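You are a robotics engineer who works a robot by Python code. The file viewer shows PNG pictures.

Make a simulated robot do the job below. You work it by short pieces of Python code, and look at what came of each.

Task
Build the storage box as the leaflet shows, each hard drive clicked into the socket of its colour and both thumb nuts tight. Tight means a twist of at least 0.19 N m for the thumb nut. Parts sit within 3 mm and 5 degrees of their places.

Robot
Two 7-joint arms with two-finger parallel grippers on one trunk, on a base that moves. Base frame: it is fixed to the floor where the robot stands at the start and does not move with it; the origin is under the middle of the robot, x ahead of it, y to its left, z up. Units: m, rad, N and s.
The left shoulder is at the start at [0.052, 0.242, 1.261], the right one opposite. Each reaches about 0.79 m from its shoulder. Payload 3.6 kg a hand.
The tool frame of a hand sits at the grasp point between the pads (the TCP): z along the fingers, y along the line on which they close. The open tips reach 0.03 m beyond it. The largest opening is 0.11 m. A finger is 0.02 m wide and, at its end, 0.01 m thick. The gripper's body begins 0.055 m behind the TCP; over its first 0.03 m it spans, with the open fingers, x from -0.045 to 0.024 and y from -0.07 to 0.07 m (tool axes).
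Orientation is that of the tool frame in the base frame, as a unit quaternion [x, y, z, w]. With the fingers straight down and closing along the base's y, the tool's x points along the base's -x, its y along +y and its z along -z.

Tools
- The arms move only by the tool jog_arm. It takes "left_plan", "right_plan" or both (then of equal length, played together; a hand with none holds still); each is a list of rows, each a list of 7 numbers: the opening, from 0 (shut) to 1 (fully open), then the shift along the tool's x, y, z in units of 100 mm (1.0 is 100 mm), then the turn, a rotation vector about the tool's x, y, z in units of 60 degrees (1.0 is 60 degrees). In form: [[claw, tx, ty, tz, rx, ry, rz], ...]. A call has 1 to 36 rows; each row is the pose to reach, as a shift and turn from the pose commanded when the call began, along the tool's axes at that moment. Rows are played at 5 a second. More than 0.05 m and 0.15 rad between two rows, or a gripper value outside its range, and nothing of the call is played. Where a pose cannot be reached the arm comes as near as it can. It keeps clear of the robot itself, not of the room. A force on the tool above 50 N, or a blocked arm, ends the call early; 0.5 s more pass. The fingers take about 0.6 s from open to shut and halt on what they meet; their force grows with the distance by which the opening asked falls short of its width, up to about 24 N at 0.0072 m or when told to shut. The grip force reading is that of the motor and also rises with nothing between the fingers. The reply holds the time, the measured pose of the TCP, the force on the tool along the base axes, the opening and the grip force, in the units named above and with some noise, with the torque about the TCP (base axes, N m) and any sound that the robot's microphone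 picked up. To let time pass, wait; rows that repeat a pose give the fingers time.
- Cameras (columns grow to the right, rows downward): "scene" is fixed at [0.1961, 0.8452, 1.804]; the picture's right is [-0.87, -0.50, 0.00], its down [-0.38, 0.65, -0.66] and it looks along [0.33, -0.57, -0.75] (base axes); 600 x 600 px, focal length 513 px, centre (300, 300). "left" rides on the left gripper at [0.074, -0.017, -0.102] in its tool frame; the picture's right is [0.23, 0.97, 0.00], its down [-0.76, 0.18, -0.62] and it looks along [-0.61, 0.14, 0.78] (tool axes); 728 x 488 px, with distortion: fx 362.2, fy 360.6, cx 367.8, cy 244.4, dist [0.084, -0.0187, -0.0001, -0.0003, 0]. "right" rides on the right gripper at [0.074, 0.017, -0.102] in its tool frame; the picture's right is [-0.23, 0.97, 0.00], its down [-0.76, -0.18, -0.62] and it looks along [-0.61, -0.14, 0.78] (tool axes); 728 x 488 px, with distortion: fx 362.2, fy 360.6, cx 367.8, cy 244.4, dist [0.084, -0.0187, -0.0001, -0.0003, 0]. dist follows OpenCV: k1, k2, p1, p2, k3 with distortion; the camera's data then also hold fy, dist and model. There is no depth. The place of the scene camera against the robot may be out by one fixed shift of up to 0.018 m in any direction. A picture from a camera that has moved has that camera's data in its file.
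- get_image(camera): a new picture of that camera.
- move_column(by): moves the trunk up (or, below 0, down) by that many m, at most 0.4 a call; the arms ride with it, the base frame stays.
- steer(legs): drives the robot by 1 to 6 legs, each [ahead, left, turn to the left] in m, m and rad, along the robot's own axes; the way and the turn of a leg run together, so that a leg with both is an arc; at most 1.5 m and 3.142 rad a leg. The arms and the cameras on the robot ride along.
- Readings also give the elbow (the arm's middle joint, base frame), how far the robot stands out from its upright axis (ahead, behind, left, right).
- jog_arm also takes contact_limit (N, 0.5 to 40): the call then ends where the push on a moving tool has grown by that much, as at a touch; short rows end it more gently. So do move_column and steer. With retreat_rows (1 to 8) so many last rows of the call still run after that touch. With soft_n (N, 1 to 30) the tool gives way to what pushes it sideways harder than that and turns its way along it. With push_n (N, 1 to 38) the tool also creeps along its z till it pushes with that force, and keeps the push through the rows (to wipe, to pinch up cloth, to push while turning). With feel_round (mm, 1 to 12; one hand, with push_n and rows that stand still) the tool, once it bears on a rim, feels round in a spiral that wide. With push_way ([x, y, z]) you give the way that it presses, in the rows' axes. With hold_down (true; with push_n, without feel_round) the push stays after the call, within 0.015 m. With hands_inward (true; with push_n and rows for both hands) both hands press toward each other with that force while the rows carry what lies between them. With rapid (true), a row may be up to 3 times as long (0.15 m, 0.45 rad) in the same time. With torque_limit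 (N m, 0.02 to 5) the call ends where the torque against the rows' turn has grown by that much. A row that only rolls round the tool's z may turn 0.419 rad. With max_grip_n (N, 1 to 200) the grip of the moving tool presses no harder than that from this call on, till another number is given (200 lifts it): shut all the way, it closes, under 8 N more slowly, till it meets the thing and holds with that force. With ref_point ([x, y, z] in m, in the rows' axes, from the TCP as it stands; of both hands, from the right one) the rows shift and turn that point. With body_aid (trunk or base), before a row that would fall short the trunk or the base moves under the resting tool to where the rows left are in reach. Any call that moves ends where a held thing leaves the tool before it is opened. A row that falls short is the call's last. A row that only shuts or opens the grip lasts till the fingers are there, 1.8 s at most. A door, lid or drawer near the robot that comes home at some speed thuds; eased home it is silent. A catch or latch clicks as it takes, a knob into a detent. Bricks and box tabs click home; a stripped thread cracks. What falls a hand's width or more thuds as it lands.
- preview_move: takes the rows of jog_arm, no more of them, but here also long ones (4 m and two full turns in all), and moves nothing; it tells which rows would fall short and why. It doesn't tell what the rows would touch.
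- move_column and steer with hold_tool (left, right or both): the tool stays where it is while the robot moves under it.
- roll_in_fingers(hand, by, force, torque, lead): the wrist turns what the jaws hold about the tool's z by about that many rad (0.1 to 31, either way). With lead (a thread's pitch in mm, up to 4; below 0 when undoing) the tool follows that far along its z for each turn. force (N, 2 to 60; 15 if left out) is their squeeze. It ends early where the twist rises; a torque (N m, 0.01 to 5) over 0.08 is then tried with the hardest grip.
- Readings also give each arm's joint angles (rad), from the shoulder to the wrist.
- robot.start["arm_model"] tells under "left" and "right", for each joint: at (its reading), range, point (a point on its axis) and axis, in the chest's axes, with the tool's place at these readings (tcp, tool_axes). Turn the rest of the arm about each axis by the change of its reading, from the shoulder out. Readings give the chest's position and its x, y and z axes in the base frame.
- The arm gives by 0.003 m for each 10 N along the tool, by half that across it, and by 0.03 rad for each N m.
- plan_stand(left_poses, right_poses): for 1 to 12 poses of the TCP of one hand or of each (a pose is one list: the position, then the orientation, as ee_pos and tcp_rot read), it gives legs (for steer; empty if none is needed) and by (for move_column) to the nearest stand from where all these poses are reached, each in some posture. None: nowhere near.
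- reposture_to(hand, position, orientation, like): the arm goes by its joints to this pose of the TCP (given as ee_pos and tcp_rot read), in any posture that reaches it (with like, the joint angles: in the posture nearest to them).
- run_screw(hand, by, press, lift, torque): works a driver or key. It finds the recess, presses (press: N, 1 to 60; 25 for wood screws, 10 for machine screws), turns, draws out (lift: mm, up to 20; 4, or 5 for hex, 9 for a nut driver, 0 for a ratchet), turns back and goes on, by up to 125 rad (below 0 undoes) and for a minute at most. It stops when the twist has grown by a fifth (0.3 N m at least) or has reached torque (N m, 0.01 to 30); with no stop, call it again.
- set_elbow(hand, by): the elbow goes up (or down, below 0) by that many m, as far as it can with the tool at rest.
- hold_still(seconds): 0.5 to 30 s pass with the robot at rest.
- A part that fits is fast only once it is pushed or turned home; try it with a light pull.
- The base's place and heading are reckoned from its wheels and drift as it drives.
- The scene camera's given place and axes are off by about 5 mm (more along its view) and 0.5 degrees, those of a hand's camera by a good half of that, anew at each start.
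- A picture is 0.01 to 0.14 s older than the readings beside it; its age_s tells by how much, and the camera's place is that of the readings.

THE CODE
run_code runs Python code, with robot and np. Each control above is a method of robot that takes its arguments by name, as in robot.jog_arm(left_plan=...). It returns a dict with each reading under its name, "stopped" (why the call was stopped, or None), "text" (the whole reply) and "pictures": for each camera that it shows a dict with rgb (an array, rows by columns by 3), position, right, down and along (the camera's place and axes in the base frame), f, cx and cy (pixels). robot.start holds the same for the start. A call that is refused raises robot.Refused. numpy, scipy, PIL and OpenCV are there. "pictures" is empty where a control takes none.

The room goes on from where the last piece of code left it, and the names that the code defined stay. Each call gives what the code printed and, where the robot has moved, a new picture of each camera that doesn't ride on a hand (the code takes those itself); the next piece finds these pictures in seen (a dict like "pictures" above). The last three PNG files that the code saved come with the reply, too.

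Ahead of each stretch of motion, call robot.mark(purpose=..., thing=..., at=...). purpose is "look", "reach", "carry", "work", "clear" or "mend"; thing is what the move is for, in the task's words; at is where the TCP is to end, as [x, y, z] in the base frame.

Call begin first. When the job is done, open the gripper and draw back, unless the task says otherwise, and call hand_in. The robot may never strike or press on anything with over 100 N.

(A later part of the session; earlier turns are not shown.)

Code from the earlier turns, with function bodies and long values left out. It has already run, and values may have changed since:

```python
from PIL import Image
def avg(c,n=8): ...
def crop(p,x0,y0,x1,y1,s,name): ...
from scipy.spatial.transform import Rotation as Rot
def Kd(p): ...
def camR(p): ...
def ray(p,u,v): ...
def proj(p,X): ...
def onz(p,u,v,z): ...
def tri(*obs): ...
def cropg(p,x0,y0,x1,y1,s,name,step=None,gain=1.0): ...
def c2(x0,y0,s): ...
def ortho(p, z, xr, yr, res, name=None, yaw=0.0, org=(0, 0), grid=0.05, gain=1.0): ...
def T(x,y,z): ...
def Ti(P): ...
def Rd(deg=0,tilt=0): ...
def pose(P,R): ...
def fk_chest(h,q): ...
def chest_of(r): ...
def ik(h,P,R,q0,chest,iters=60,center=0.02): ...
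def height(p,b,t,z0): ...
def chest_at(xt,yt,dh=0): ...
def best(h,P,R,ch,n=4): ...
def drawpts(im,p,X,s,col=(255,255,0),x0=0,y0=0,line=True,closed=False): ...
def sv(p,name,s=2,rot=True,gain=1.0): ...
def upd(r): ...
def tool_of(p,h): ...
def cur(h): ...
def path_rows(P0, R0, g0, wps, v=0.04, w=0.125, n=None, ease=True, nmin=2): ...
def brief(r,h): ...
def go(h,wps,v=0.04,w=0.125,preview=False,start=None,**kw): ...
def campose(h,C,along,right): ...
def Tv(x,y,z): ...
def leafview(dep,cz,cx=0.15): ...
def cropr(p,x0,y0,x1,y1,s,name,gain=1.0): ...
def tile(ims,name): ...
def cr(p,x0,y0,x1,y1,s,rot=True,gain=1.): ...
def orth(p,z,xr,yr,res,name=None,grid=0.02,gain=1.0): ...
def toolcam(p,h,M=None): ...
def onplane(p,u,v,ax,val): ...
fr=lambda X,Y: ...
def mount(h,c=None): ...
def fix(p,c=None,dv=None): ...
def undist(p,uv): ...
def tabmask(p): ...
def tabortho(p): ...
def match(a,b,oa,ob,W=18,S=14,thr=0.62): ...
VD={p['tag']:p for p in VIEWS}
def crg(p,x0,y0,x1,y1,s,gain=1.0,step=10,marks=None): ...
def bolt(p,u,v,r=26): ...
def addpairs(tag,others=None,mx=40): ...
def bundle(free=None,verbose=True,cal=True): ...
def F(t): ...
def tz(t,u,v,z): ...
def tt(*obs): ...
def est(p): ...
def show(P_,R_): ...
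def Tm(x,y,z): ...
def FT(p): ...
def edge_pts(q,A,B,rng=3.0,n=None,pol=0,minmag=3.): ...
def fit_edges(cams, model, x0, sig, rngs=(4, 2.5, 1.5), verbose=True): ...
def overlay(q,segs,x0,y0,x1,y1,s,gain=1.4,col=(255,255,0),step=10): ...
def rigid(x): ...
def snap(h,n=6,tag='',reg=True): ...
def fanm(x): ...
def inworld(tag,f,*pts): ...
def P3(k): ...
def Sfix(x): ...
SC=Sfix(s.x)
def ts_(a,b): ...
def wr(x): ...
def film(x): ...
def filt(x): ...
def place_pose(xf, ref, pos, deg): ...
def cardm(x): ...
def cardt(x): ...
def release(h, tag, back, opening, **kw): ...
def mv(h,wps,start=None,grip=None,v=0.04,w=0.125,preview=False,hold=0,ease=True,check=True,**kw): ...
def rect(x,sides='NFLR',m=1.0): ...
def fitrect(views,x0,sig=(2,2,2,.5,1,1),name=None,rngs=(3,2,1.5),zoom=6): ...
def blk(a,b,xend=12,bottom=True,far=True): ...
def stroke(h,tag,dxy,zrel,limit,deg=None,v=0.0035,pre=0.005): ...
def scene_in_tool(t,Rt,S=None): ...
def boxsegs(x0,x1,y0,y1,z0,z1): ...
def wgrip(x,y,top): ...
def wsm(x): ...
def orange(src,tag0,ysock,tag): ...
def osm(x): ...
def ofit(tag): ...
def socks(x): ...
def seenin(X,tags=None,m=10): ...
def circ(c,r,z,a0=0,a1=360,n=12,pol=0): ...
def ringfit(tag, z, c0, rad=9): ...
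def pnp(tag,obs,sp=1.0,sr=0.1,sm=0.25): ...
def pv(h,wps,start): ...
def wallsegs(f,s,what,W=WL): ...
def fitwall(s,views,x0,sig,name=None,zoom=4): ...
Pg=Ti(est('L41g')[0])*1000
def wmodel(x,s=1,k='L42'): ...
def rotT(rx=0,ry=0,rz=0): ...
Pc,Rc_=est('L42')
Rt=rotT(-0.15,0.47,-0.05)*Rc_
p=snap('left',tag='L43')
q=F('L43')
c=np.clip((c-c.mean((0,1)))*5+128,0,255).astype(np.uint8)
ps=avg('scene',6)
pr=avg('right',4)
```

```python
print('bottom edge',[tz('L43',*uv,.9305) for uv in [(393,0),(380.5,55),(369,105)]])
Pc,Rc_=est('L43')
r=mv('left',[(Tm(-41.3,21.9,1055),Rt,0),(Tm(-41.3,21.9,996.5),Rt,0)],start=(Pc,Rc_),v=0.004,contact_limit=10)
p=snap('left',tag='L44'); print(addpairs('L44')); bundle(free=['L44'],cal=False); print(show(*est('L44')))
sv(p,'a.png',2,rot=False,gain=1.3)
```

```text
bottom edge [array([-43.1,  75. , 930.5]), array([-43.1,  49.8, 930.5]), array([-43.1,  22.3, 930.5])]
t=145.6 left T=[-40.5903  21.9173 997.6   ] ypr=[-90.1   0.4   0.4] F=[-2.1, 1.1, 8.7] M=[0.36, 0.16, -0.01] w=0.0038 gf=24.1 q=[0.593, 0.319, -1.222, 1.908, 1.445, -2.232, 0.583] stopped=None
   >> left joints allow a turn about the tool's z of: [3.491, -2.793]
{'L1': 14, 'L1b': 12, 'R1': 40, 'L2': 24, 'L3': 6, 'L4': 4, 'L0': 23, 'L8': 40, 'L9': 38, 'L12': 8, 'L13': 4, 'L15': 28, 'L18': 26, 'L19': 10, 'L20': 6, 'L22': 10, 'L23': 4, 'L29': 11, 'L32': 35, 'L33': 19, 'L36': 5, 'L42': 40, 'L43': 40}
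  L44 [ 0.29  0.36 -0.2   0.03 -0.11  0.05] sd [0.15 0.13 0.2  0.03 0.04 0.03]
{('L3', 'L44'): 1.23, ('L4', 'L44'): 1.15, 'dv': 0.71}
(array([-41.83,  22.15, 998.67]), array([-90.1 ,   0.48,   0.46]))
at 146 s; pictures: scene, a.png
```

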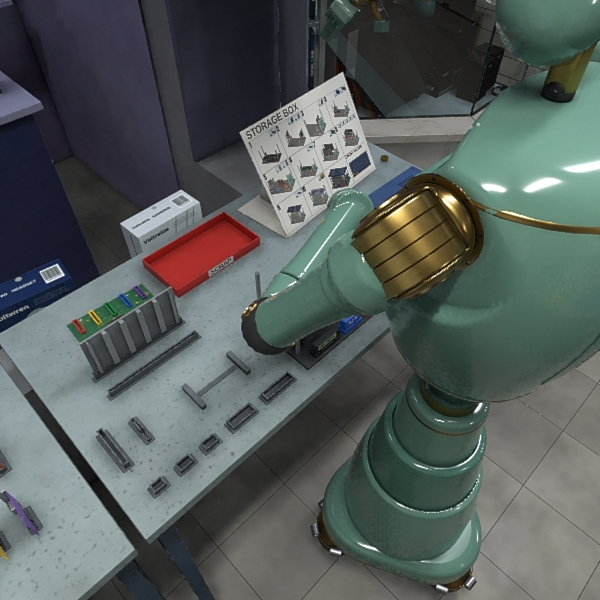

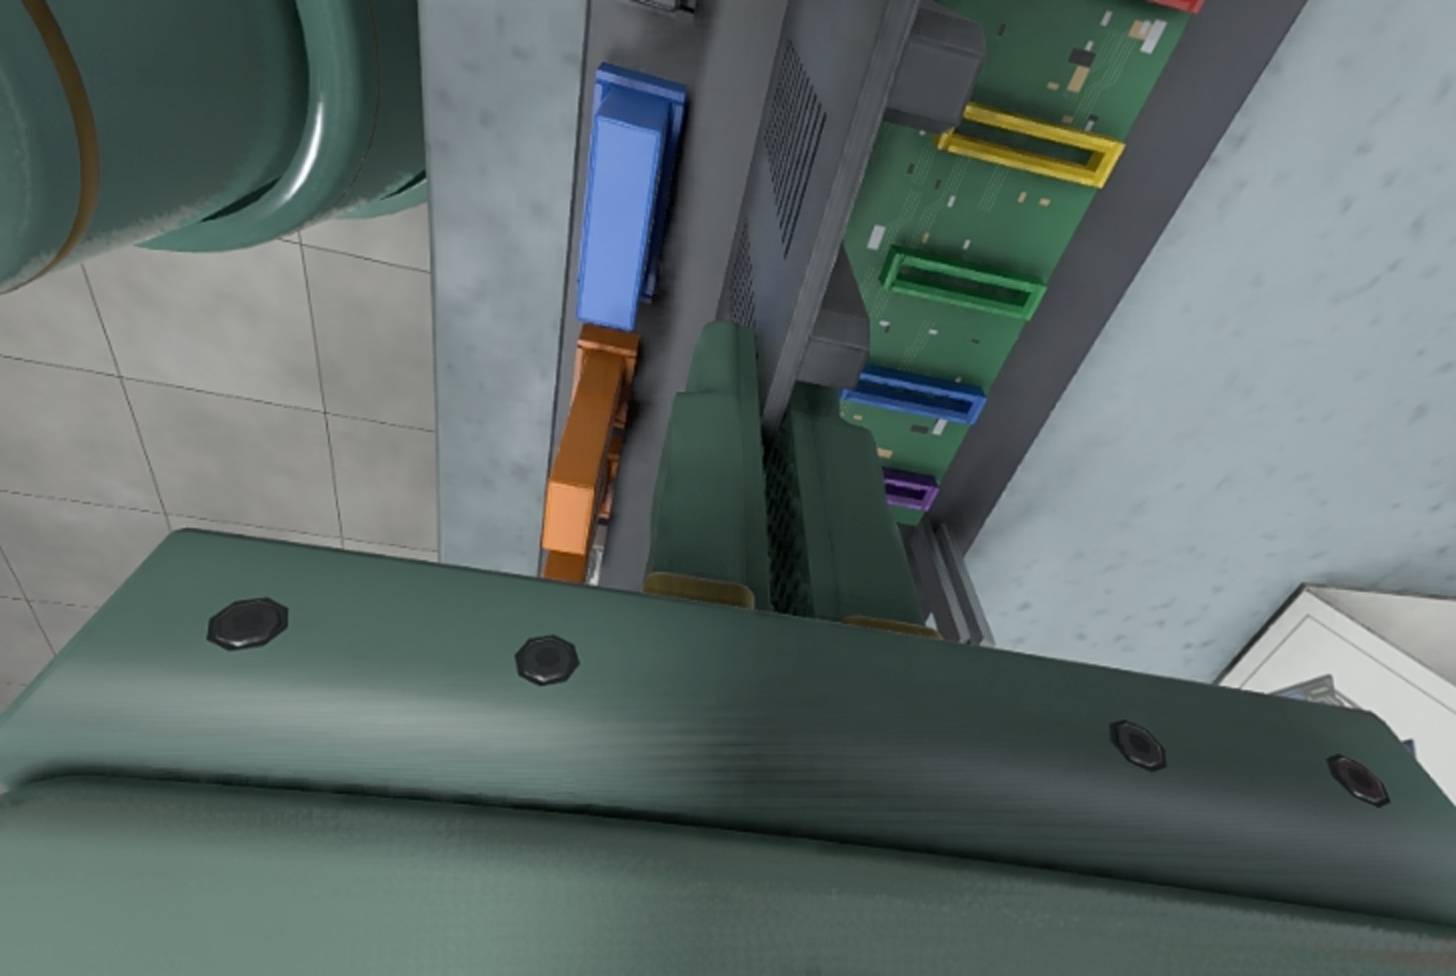

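```python
print('front holder base',tz('L15',584.3,133.3,.8625),tz('L15',590.5,144.5,.8625))
print('back holder base',tz('L15',606.5,175,.8625),tz('L15',612.5,185,.8625))
print('rib bottom',tt(('L40',446.5,60.5),('L41',465,92)), tt(('L40',425.5,121.3),('L41',437.7,158)))
```

```text
front holder base [144.3 282.4 862.5] [159.6 282.6 862.5]
back holder base [203.9 282.3 862.5] [220.  282.7 862.5]
rib bottom (array([196.7, 429.7, 898.5]), [0.1, 0.1]) (array([199.1, 388.5, 887.8]), [0.1, 0.1])
at 146 s; pictures: none, as the robot has not moved
```

```python
robot.mark(purpose='clear',thing='cage wall',at=[float(v) for v in Tm(-41.8,22,1050)])
st=release('left','L44',0.003,0.2)
robot.mark(purpose='reach',thing='cage wall',at=[float(v) for v in Tm(212,401.3,991)])
Rw=Rd(-90.14)
r=mv('left',[(Tm(-41.8,22.1,1050),Rw,0.2),(Tm(10,90,1098),Rw,0.2),(Tm(175,345,1090),Rw,0.2),(Tm(211,401.3,1040),Rw,0.2)],start=st)
p=snap('left',tag='L45'); print(addpairs('L45')); bundle(free=['L45'],cal=False); print(show(*est('L45')))
sv(p,'a.png',2,rot=False,gain=1.3)
```

```text
t=146.3 left T=[ -39.6881   23.6014 1000.8   ] ypr=[-90.    0.2   0.7] F=[-0.5, -0.5, -0.6] M=[-0.02, 0.01, 0.0] w=0.0216 gf=0.1 q=[0.593, 0.326, -1.222, 1.92, 1.442, -2.231, 0.586] stopped=None
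   >> left joints allow a turn about the tool's z of: [3.491, -2.618]
t=149.8 left T=[ 210.8625  400.9314 1040.    ] ypr=[-90.2  -0.3   0. ] F=[-0.2, -0.4, -0.4] M=[0.01, -0.03, -0.05] w=0.0216 gf=0.0 q=[0.84, 0.62, -0.515, 0.948, 1.426, -1.953, -0.899] stopped=None
   >> left joints allow a turn about the tool's z of: [2.094, -4.014]
{'L1': 20, 'L1b': 32, 'R1': 6, 'L2': 4, 'L3': 4, 'L4': 5, 'L0': 20, 'L6': 4, 'L7': 3, 'L8': 3, 'L9': 4, 'L10': 6, 'L11': 4, 'L12': 6, 'L13': 3, 'L15': 40, 'L16': 23, 'L21': 13, 'L28': 8, 'L31': 4, 'L34': 24, 'L40': 40, 'L41': 40, 'L41g': 40}
  L45 [-0.2   1.22 -1.62 -0.19  0.17 -0.09] sd [0.1  0.12 0.09 0.03 0.02 0.01]
{('L12', 'L45'): 1.17, 'dv': 1.84}
(array([ 210.25,  402.16, 1040.  ]), array([-90.2 ,  -0.62,  -0.08]))
at 150 s; pictures: scene, a.png
```

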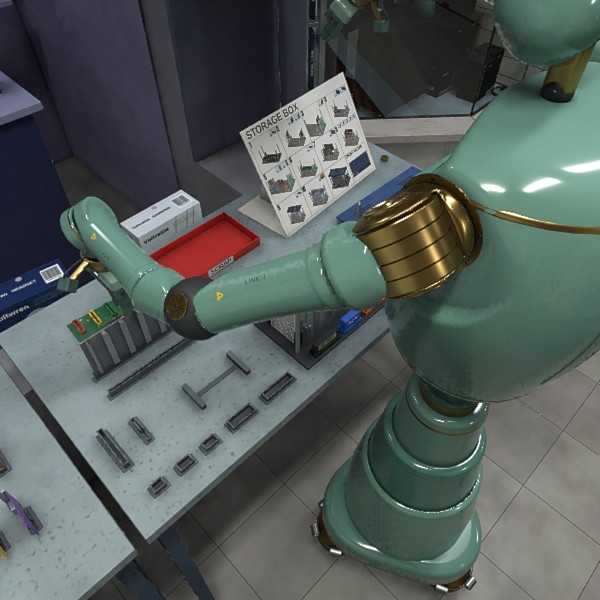

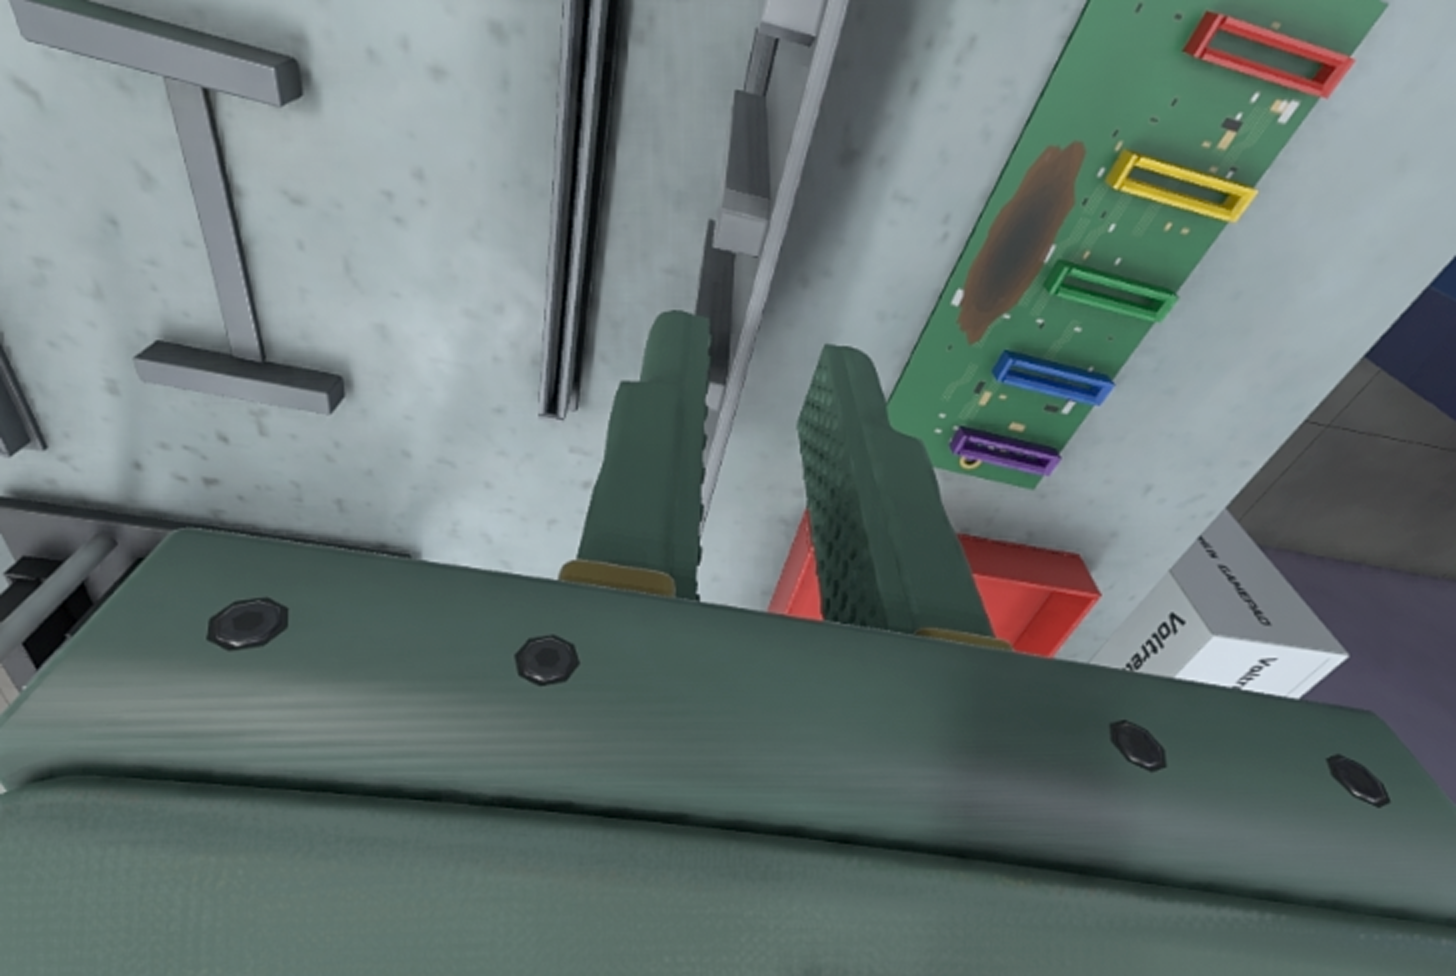

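```python
print([tz('L45',*uv,.9884) for uv in [(356.5,123.5),(377,127),(360,104.5),(381,13),(423.5,0),(415,0)]])
r=mv('left',[(Tm(212,401.3,1025),Rw,0.2),(Tm(212,401.3,991),Rw,0.2)],start=est('L45'),v=0.014,contact_limit=6)
assert not r['stopped']
p=snap('left',tag='L46'); addpairs('L46'); bundle(free=['L46'],cal=False); print(show(*est('L46')))
Pg=Ti(est('L46')[0])*1000; assert np.abs(Pg-[212,401.3,991]).max()<1.8
r=mv('left',[],grip=0.0)
p=snap('left',tag='L46g'); addpairs('L46g'); bundle(free=['L46g'],cal=False); print(show(*est('L46g')))
sv(p,'a.png',2,rot=False,gain=1.3)
```

```text
[array([197.9, 417.2, 988.4]), array([206.6, 417.7, 988.4]), array([197.7, 425.1, 988.4]), array([198.3, 456.5, 988.4]), array([211.5, 463.1, 988.4]), array([208.7, 462.5, 988.4])]
t=152.2 left T=[215.139  402.3635 990.7   ] ypr=[-90.2   0.5   0.1] F=[0.1, 0.5, 0.7] M=[0.04, -0.03, -0.05] w=0.0216 gf=0.0 q=[0.853, 0.548, -0.553, 0.747, 1.292, -1.74, -1.065] stopped=None
   >> left joints allow a turn about the tool's z of: [1.92, -4.189]
  L46 [ 0.5   0.42  0.3  -0.13  0.04  0.01] sd [0.1  0.09 0.09 0.04 0.02 0.02]
{'dv': 0.84}
(array([213.82, 401.84, 990.38]), array([-90.21,   0.29,   0.11]))
Traceback (most recent call last):
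  File "code117", line 5, in <module>
    Pg=Ti(est('L46')[0])*1000; assert np.abs(Pg-[212,401.3,991]).max()<1.8
                                      ^^^^^^^^^^^^^^^^^^^^^^^^^^^^^^^^^^^^
AssertionError
at 152 s; pictures: scene
```

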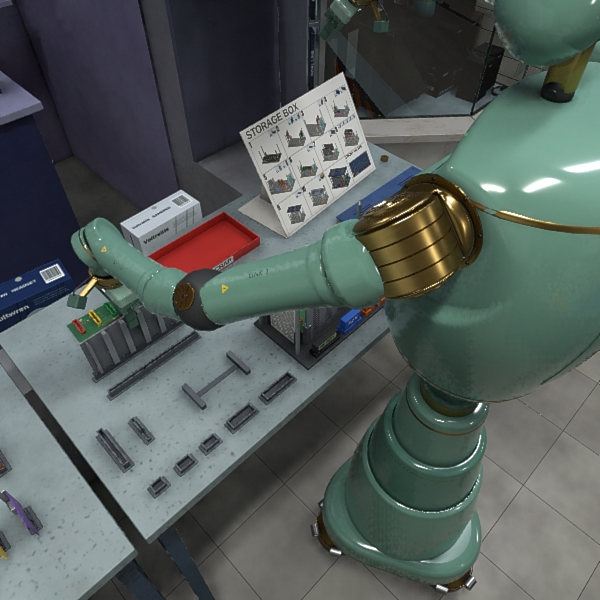

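```python
Pc,Rc_=est('L46')
r=mv('left',[(Pc+Tv(-0.0012,0,0),rotT(-0.25,0,0)*Rc_,0.15)],start=(Pc,Rc_),grip=0.0)
p=snap('left',tag='L46g'); addpairs('L46g'); bundle(free=['L46g'],cal=False); print(show(*est('L46g')))
sv(p,'a.png',2,rot=False,gain=1.3)
```

```text
t=153.2 left T=[212.2516 400.3654 990.6   ] ypr=[-90.3   0.4   0.4] F=[-0.3, -0.7, 1.9] M=[0.16, 0.02, 0.0] w=0.0038 gf=23.6 q=[0.84, 0.555, -0.55, 0.773, 1.297, -1.744, -1.054] stopped=None
   >> left joints allow a turn about the tool's z of: [1.92, -4.189]
  L46g [-0.48 -0.2  -0.5  -0.1   0.11 -0.01] sd [0.09 0.08 0.08 0.04 0.02 0.01]
{'dv': 0.86}
(array([211.99, 401.22, 990.77]), array([-90.18,   0.17,   0.42]))
at 153 s; pictures: scene, a.png
```

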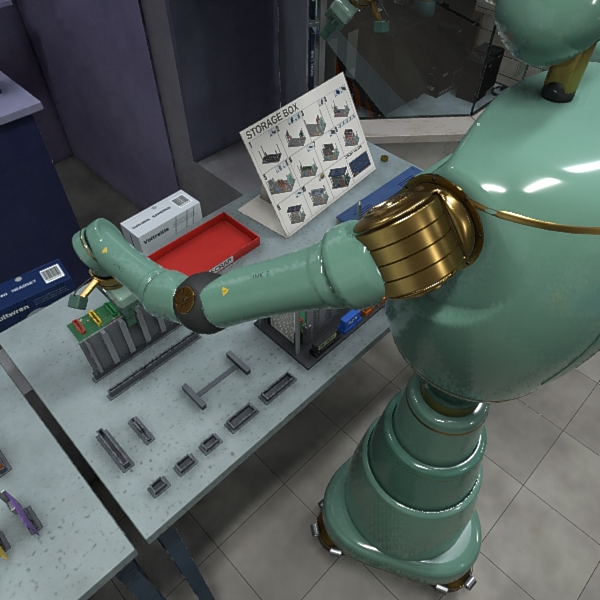

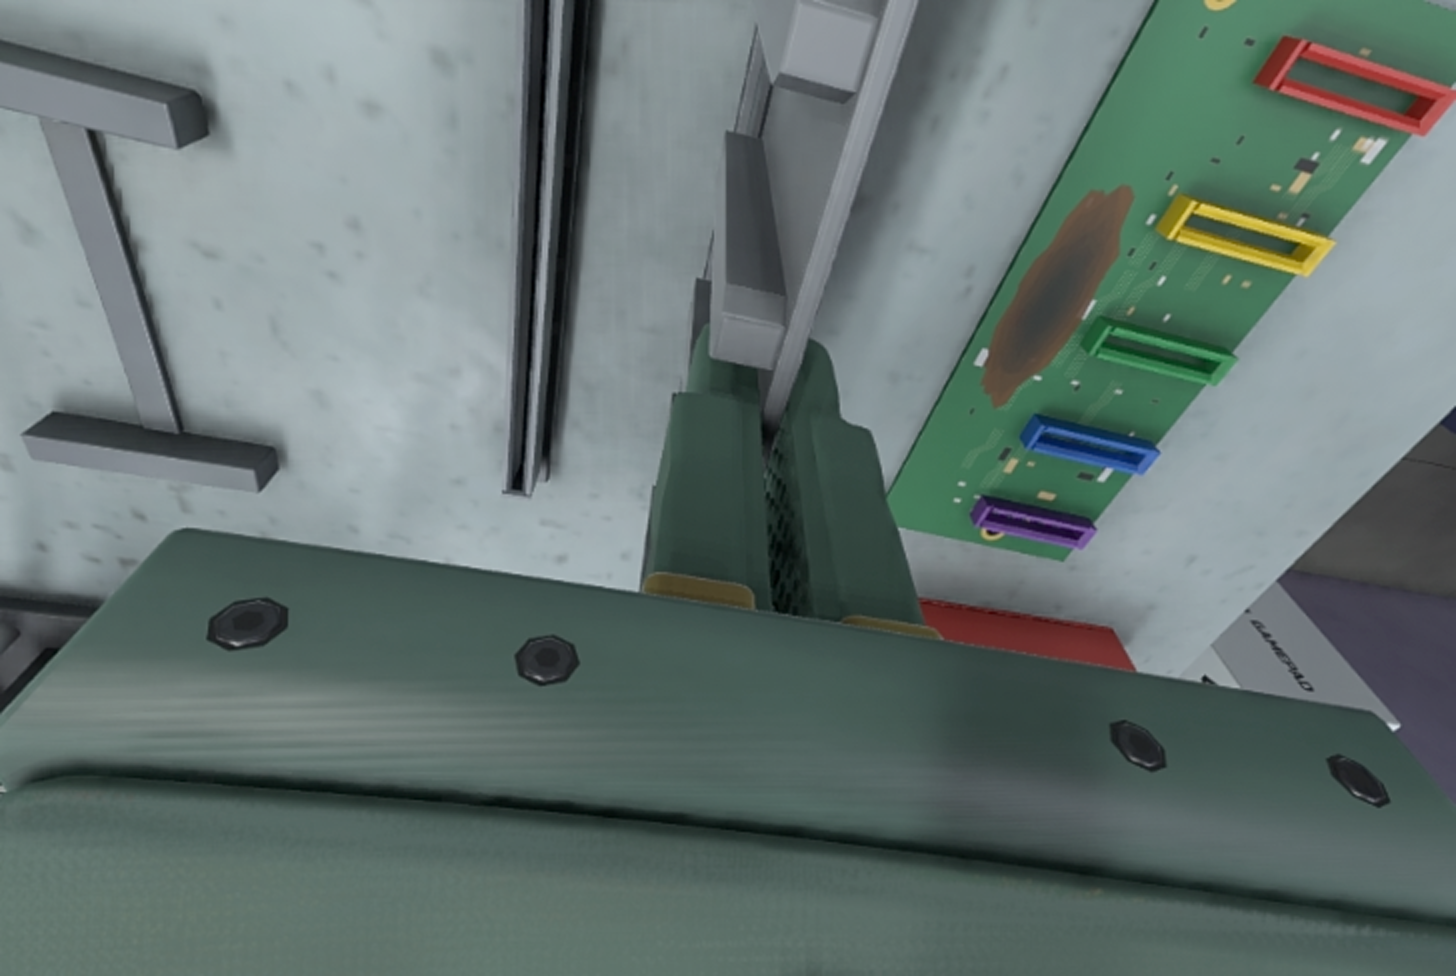

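```python
robot.mark(purpose='carry',thing='cage wall',at=[float(v) for v in Tm(65.7,21,999)])
Pg=Ti(est('L46g')[0])*1000
r=mv('left',[(Tm(Pg[0],Pg[1],1025),Rw,0)],start=est('L46g'),v=0.012,contact_limit=12)
assert not r['stopped']
Rw=Rd(-90.1)
r=mv('left',[(Tm(195,330,1075),Rw,0),(Tm(145,90,1105),Rw,0),(Tm(110,21,1108),Rw,0),(Tm(68,21,1102),Rw,0),(Tm(65.7,21,1079),Rw,0)],v=0.035)
p=snap('left',tag='L47'); addpairs('L47'); bundle(free=['L47'],cal=False); print(show(*est('L47')))
sv(p,'a.png',2,rot=False,gain=1.3)
tile([crg(F(t),335,0,475,215,4,1.6) for t in ('L46','L46g','L47')],'b.png')
```

```text
t=155.0 left T=[ 214.6903  401.3153 1024.4   ] ypr=[-90.   -0.2  -0.3] F=[0.2, 0.1, -2.1] M=[-0.05, -0.01, 0.02] w=0.0038 gf=24.2 q=[0.853, 0.588, -0.525, 0.866, 1.375, -1.888, -0.96] stopped=None
   >> left joints allow a turn about the tool's z of: [1.92, -4.014]
t=158.4 left T=[  68.1225   19.7325 1078.9   ] ypr=[-90.   -0.   -0.3] F=[-0.1, 0.6, -1.1] M=[0.0, 0.02, -0.03] w=0.0038 gf=23.9 q=[0.827, 0.234, -1.031, 1.688, 1.752, -2.412, 0.518] stopped=None
   >> left joints allow a turn about the tool's z of: [3.665, -2.443]
  L47 [-0.08  0.13 -0.09  0.08 -0.09  0.09] sd [0.21 0.19 0.24 0.05 0.05 0.03]
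{('L4', 'L47'): 1.11, 'dv': 0.79}
(array([  67.19,   19.65, 1080.35]), array([-90.13,  -0.15,  -0.21]))
at 158 s; pictures: scene, a.png, b.png
```

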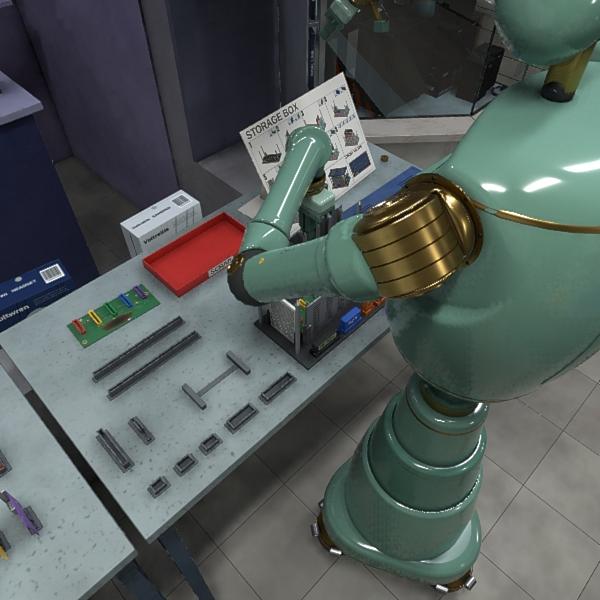

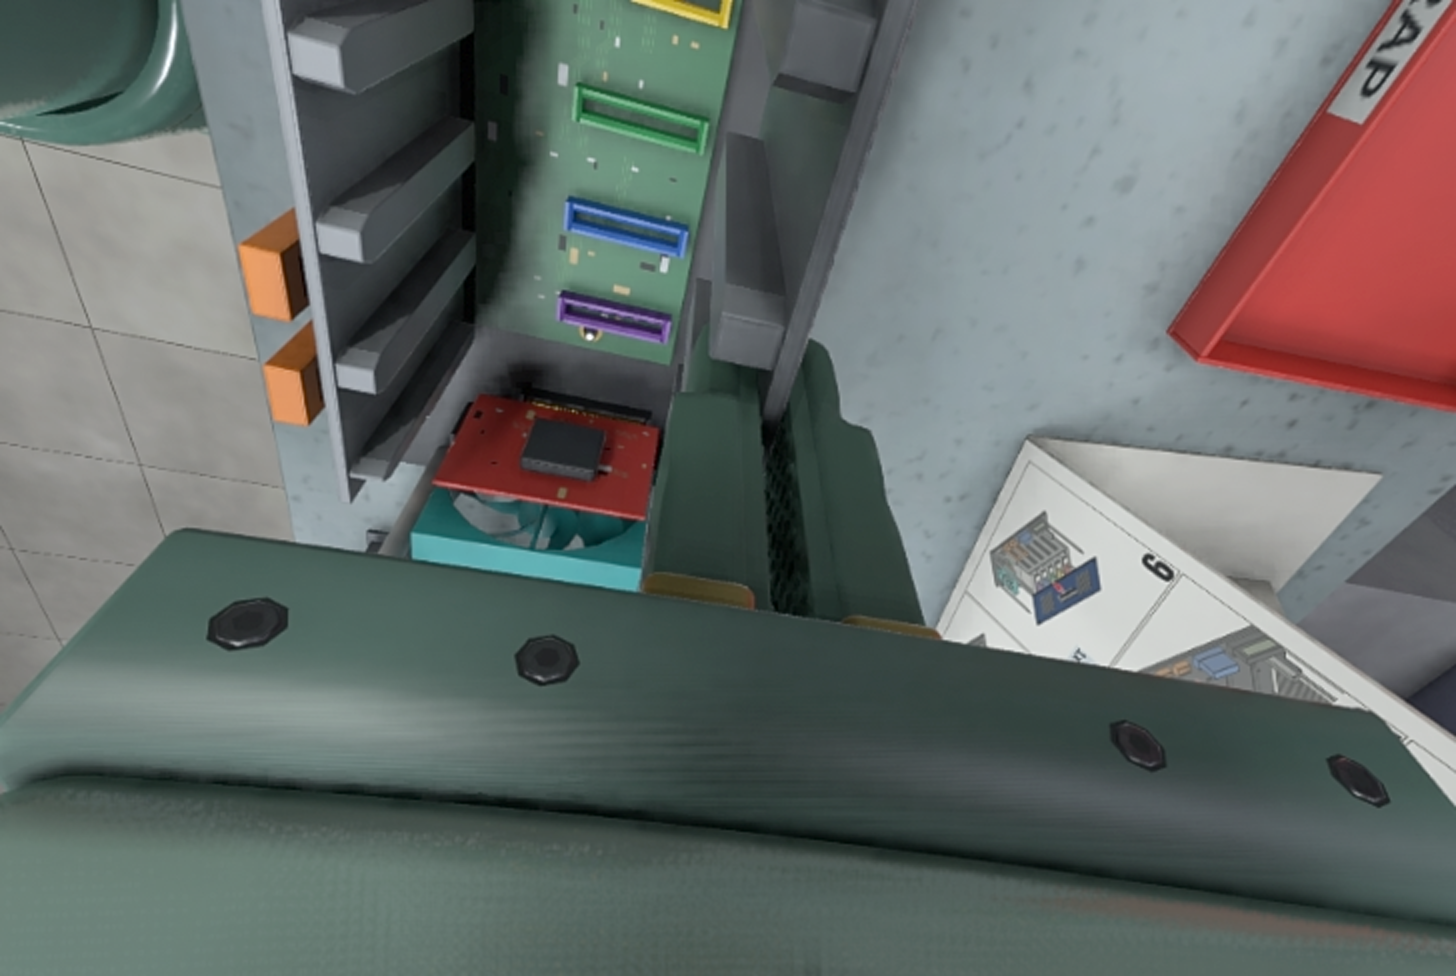

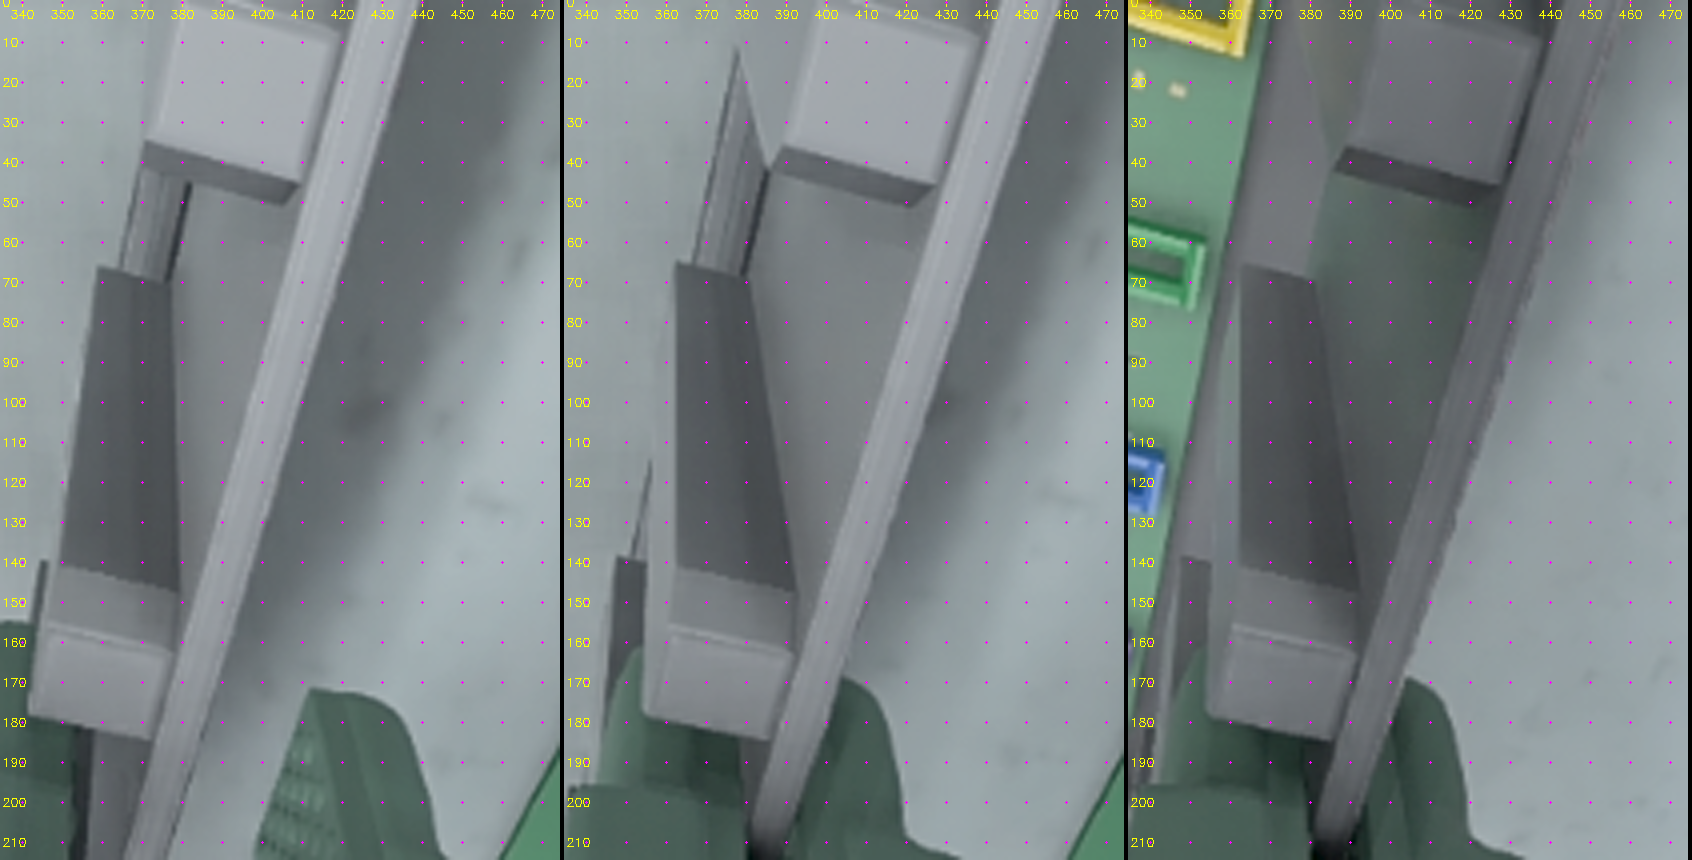

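```python
zt_=(1080.35-2.3)/1000
print('top',[tz('L47',*uv,zt_) for uv in [(389,35.7),(427.5,46),(354.3,177.7),(385.3,184.5),(360.3,155.5),(391.5,162.3),(443.5,0),(457.8,0),(383,200),(393,200)]])
print('rib bottom tri',tt(('L46',358.5,65.8),('L45',367.3,45),('L41',465,92)))
for zb in (0.885,0.888):
  print(zb,'L46g',[tz('L46g',*uv,zb) for uv in [(362.3,64.7),(380.5,69)]],'L47',[tz('L47',*uv,zb+0.0896) for uv in [(362.5,65),(380.7,69.3)]])
print('bottom edge',[tz('L47',*uv,0.953) for uv in [(384.5,45),(379,67)]])
# front wall as it stands
print([tz('L47',*uv,.9967) for uv in [(144,18),(172,24),(169.5,45),(158.5,110),(180,117),(179,130),(168.5,180),(188,184),(187,195.5),(176,251)]])
```

```text
top [array([  55.3,   75.8, 1078. ]), array([  65.1,   75.8, 1078. ]), array([  54.8,   36.3, 1078. ]), array([  64.9,   36.2, 1078. ]), array([  55.,   44., 1078.]), array([  64.8,   44. , 1078. ]), array([  65.6,   85.2, 1078. ]), array([  68.8,   85.9, 1078. ]), array([  65.7,   30.4, 1078. ]), array([  68.9,   31.2, 1078. ])]
rib bottom tri (array([200.2, 427.5, 887.7]), [0.5, 0.3, 0.3])
0.885 L46g [array([200.5, 427.4, 885. ]), array([210.1, 427.6, 885. ])] L47 [array([ 54.6,  45.1, 974.6]), array([ 64.2,  45.3, 974.6])]
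0.888 L46g [array([200.3, 428. , 888. ]), array([209.8, 428.2, 888. ])] L47 [array([ 54.5,  45.8, 977.6]), array([ 63.9,  46. , 977.6])]
bottom edge [array([ 65.1,  52.6, 953. ]), array([ 64.9,  41.5, 953. ])]
[array([-38.6,  45. , 996.7]), array([-27.8,  45.7, 996.7]), array([-29.8,  37.2, 996.7]), array([-38.3,   6.6, 996.7]), array([-28.8,   5.6, 996.7]), array([-29.9,  -1.4, 996.7]), array([-38.2, -32.6, 996.7]), array([-28.2, -32.7, 996.7]), array([-29.3, -40.7, 996.7]), array([-39. , -85.7, 996.7])]
at 158 s; pictures: none, as the robot has not moved
```

```python
Pc,Rc_=est('L47'); Rt=rotT(0.35,-0.3,0.0)*Rc_; print(show(Pc,Rt))
robot.mark(purpose='work',thing='cage wall',at=[float(v) for v in Tm(65.6,20.7,999.2)])
r=mv('left',[(Tm(65.5,20.7,1073),Rt,0),(Tm(65.5,20.7,997),Rt,0)],start=(Pc,Rc_),v=0.004,contact_limit=12)
p=snap('left',tag='L48'); addpairs('L48'); bundle(free=['L48'],cal=False); print(show(*est('L48')))
sv(p,'a.png',2,rot=False,gain=1.3)
```

```text
(array([  67.19,   19.65, 1080.35]), array([-90.13,   0.2 ,   0.09]))
t=163.2 left T=[ 66.9475  20.6649 999.    ] ypr=[-90.1   0.4   0.2] F=[-1.3, -1.0, 3.6] M=[0.13, -0.02, 0.04] w=0.0038 gf=24.3 q=[0.665, 0.194, -1.007, 1.543, 1.393, -2.169, 0.225] stopped=None
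   >> left joints allow a turn about the tool's z of: [3.142, -2.967]
  L48 [-1.33  0.3  -0.28  0.02 -0.11  0.12] sd [0.11 0.11 0.18 0.04 0.04 0.02]
{('L4', 'L48'): 1.12, 'dv': 1.18}
(array([ 64.91,  20.78, 999.1 ]), array([-90.13,   0.34,   0.29]))
at 163 s; pictures: scene, a.png
```

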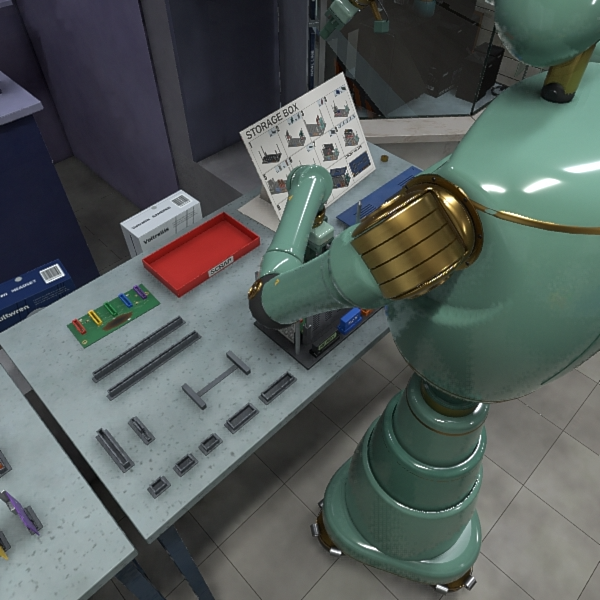

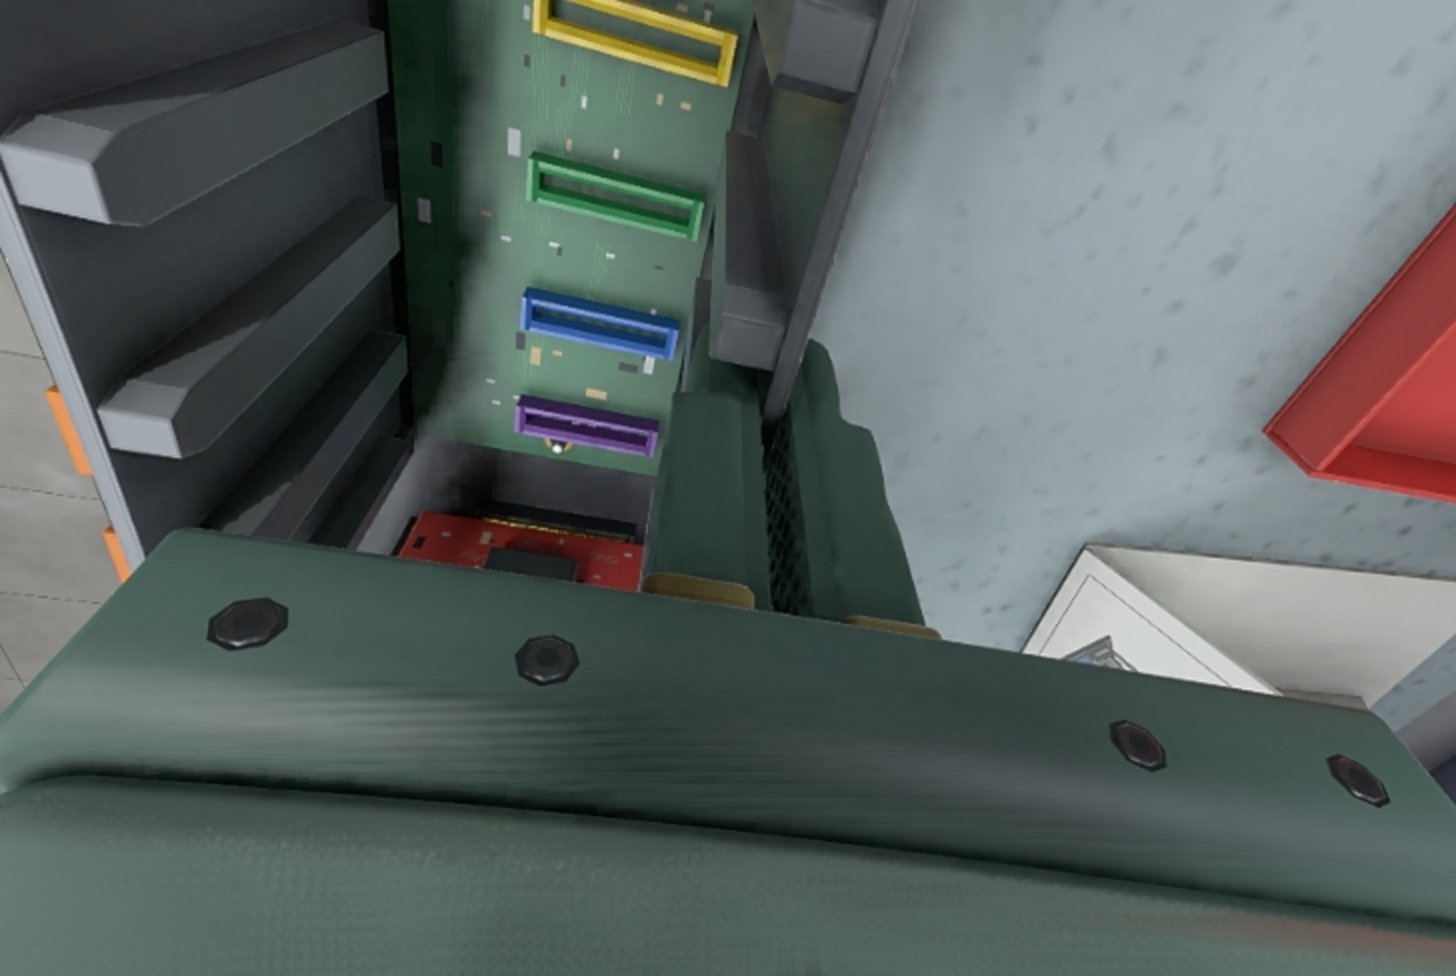

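```python
print(seenin((-40,-360,1010))); print(seenin((-40,-260,1010)))
sv(VD['R0'],'a.png',2,rot=True,gain=1.2)
Image.fromarray(crg(SC,330,130,490,290,6,1.2)).save('b.png')
print(robot.start['arm_model']['right'])
```

```text
[('L0', array([322.8, 230.6]), 0.213), ('R0', array([ 89.4, 312.7]), 0.34), ('L24', array([296.3, 475.6]), 0.855), ('L42', array([291.2, 469.7]), 0.405), ('L47', array([189.5, 454.1]), 0.395)]
[('R0', array([205.6, 312.2]), 0.342), ('L15', array([ 41.6, 402.3]), 0.378), ('L24', array([299.2, 474.7]), 0.772), ('L42', array([303.5, 425.1]), 0.344), ('L43', array([300. , 443.7]), 0.333), ('L47', array([183.9, 406. ]), 0.334)]
{'at': [1.93156, 0.0562, -1.56853, 1.99142, -1.86803, 1.78058, -1.77133], 'range': [[-1.15192, 2.96706], [-0.40143, 2.56563], [-2.56563, 2.56563], [0.03491, 2.51327], [-2.86234, 2.86234], [-2.86234, 2.86234], [-3.00197, 3.00197]], 'point': [[0.0195, -0.174, 0.0002], [0.0195, -0.242, 0.0002], [0.1069, -0.2473, 0.0332], [0.3124, -0.2304, 0.1109], [0.3071, -0.1339, 0.1091], [0.2416, 0.0491, 0.0849], [0.2465, 0.0491, 0.0301]], 'axis': [[0.0, -1.0, -0.0002], [0.3533, 0.0002, -0.9355], [0.934, -0.0562, 0.3528], [-0.3534, -0.0025, 0.9355], [-0.3342, 0.9343, -0.1238], [-0.8009, 0.1729, -0.5733], [0.0886, 0.0004, -0.9961]], 'slides': [False, False, False, False, False, False, False], 'tcp': [0.2585, 0.0491, -0.1044], 'tool_axes': [[-0.9961, 0.0003, -0.0886], [0.0003, 1.0, 0.0004], [0.0886, 0.0004, -0.9961]]}
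at 163 s; pictures: a.png, b.png
```

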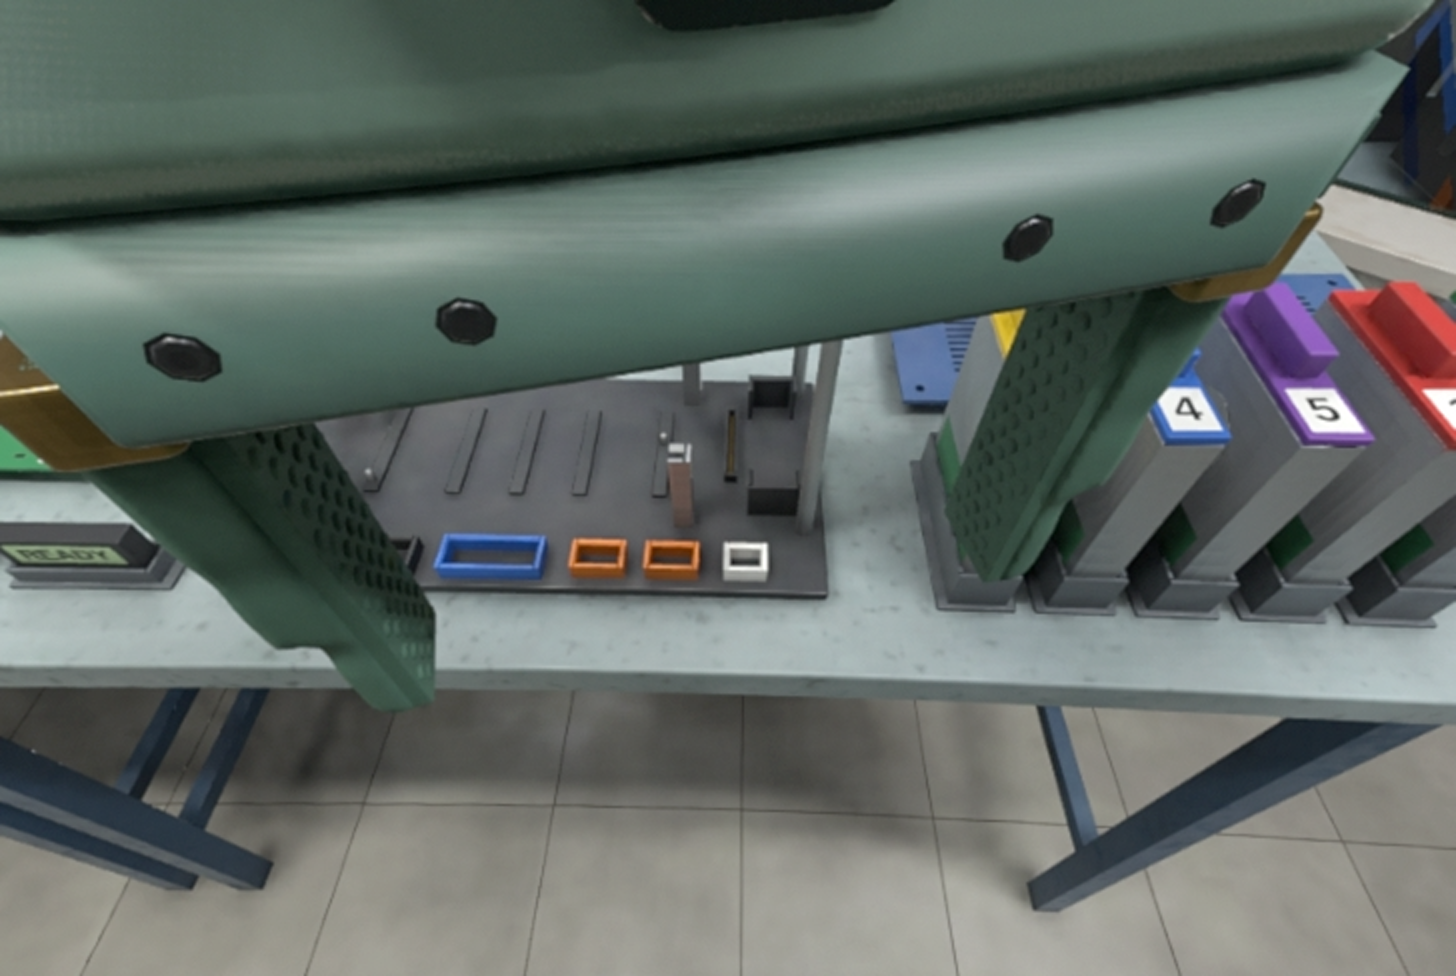

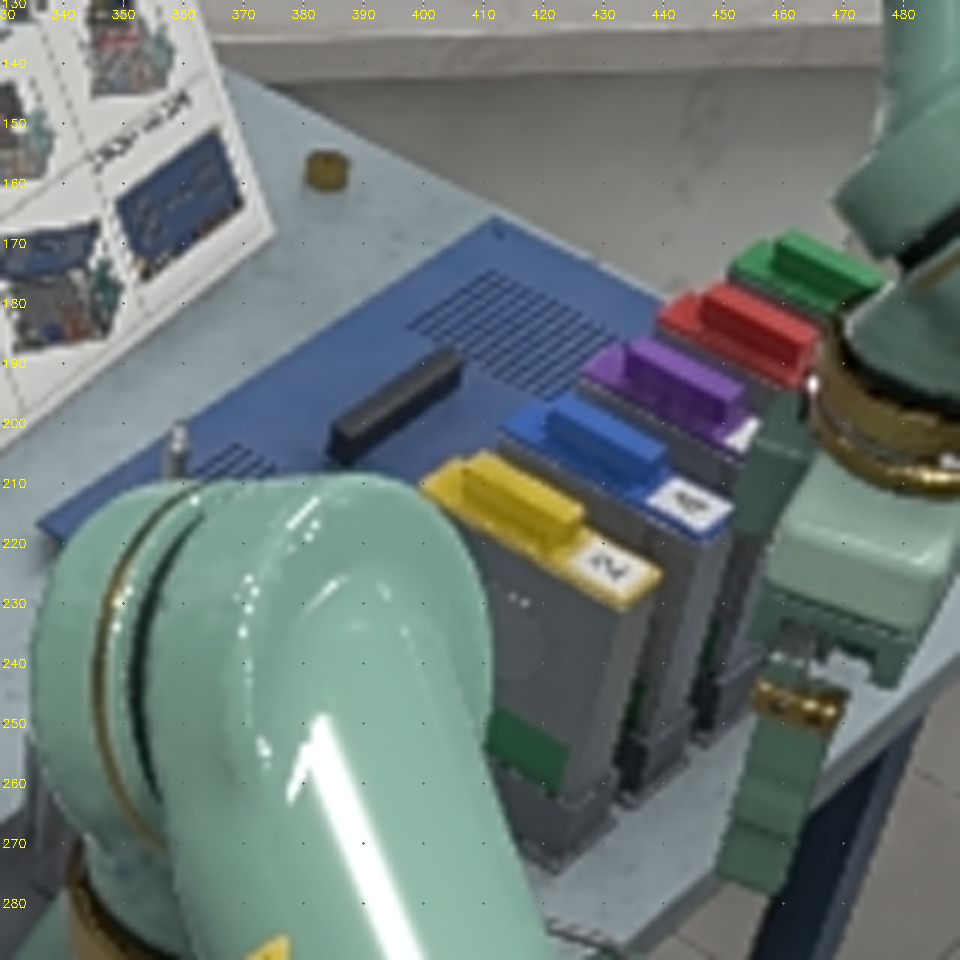

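```python
tile([crg(F('R0'),0,250,160,360,6,1.3),crg(F('R1'),0,200,100,300,7,1.3)],'a.png')
tile([crg(F('R0'),0,160,290,270,5,1.5)],'b.png')
```

```text
at 163 s; pictures: a.png, b.png
```

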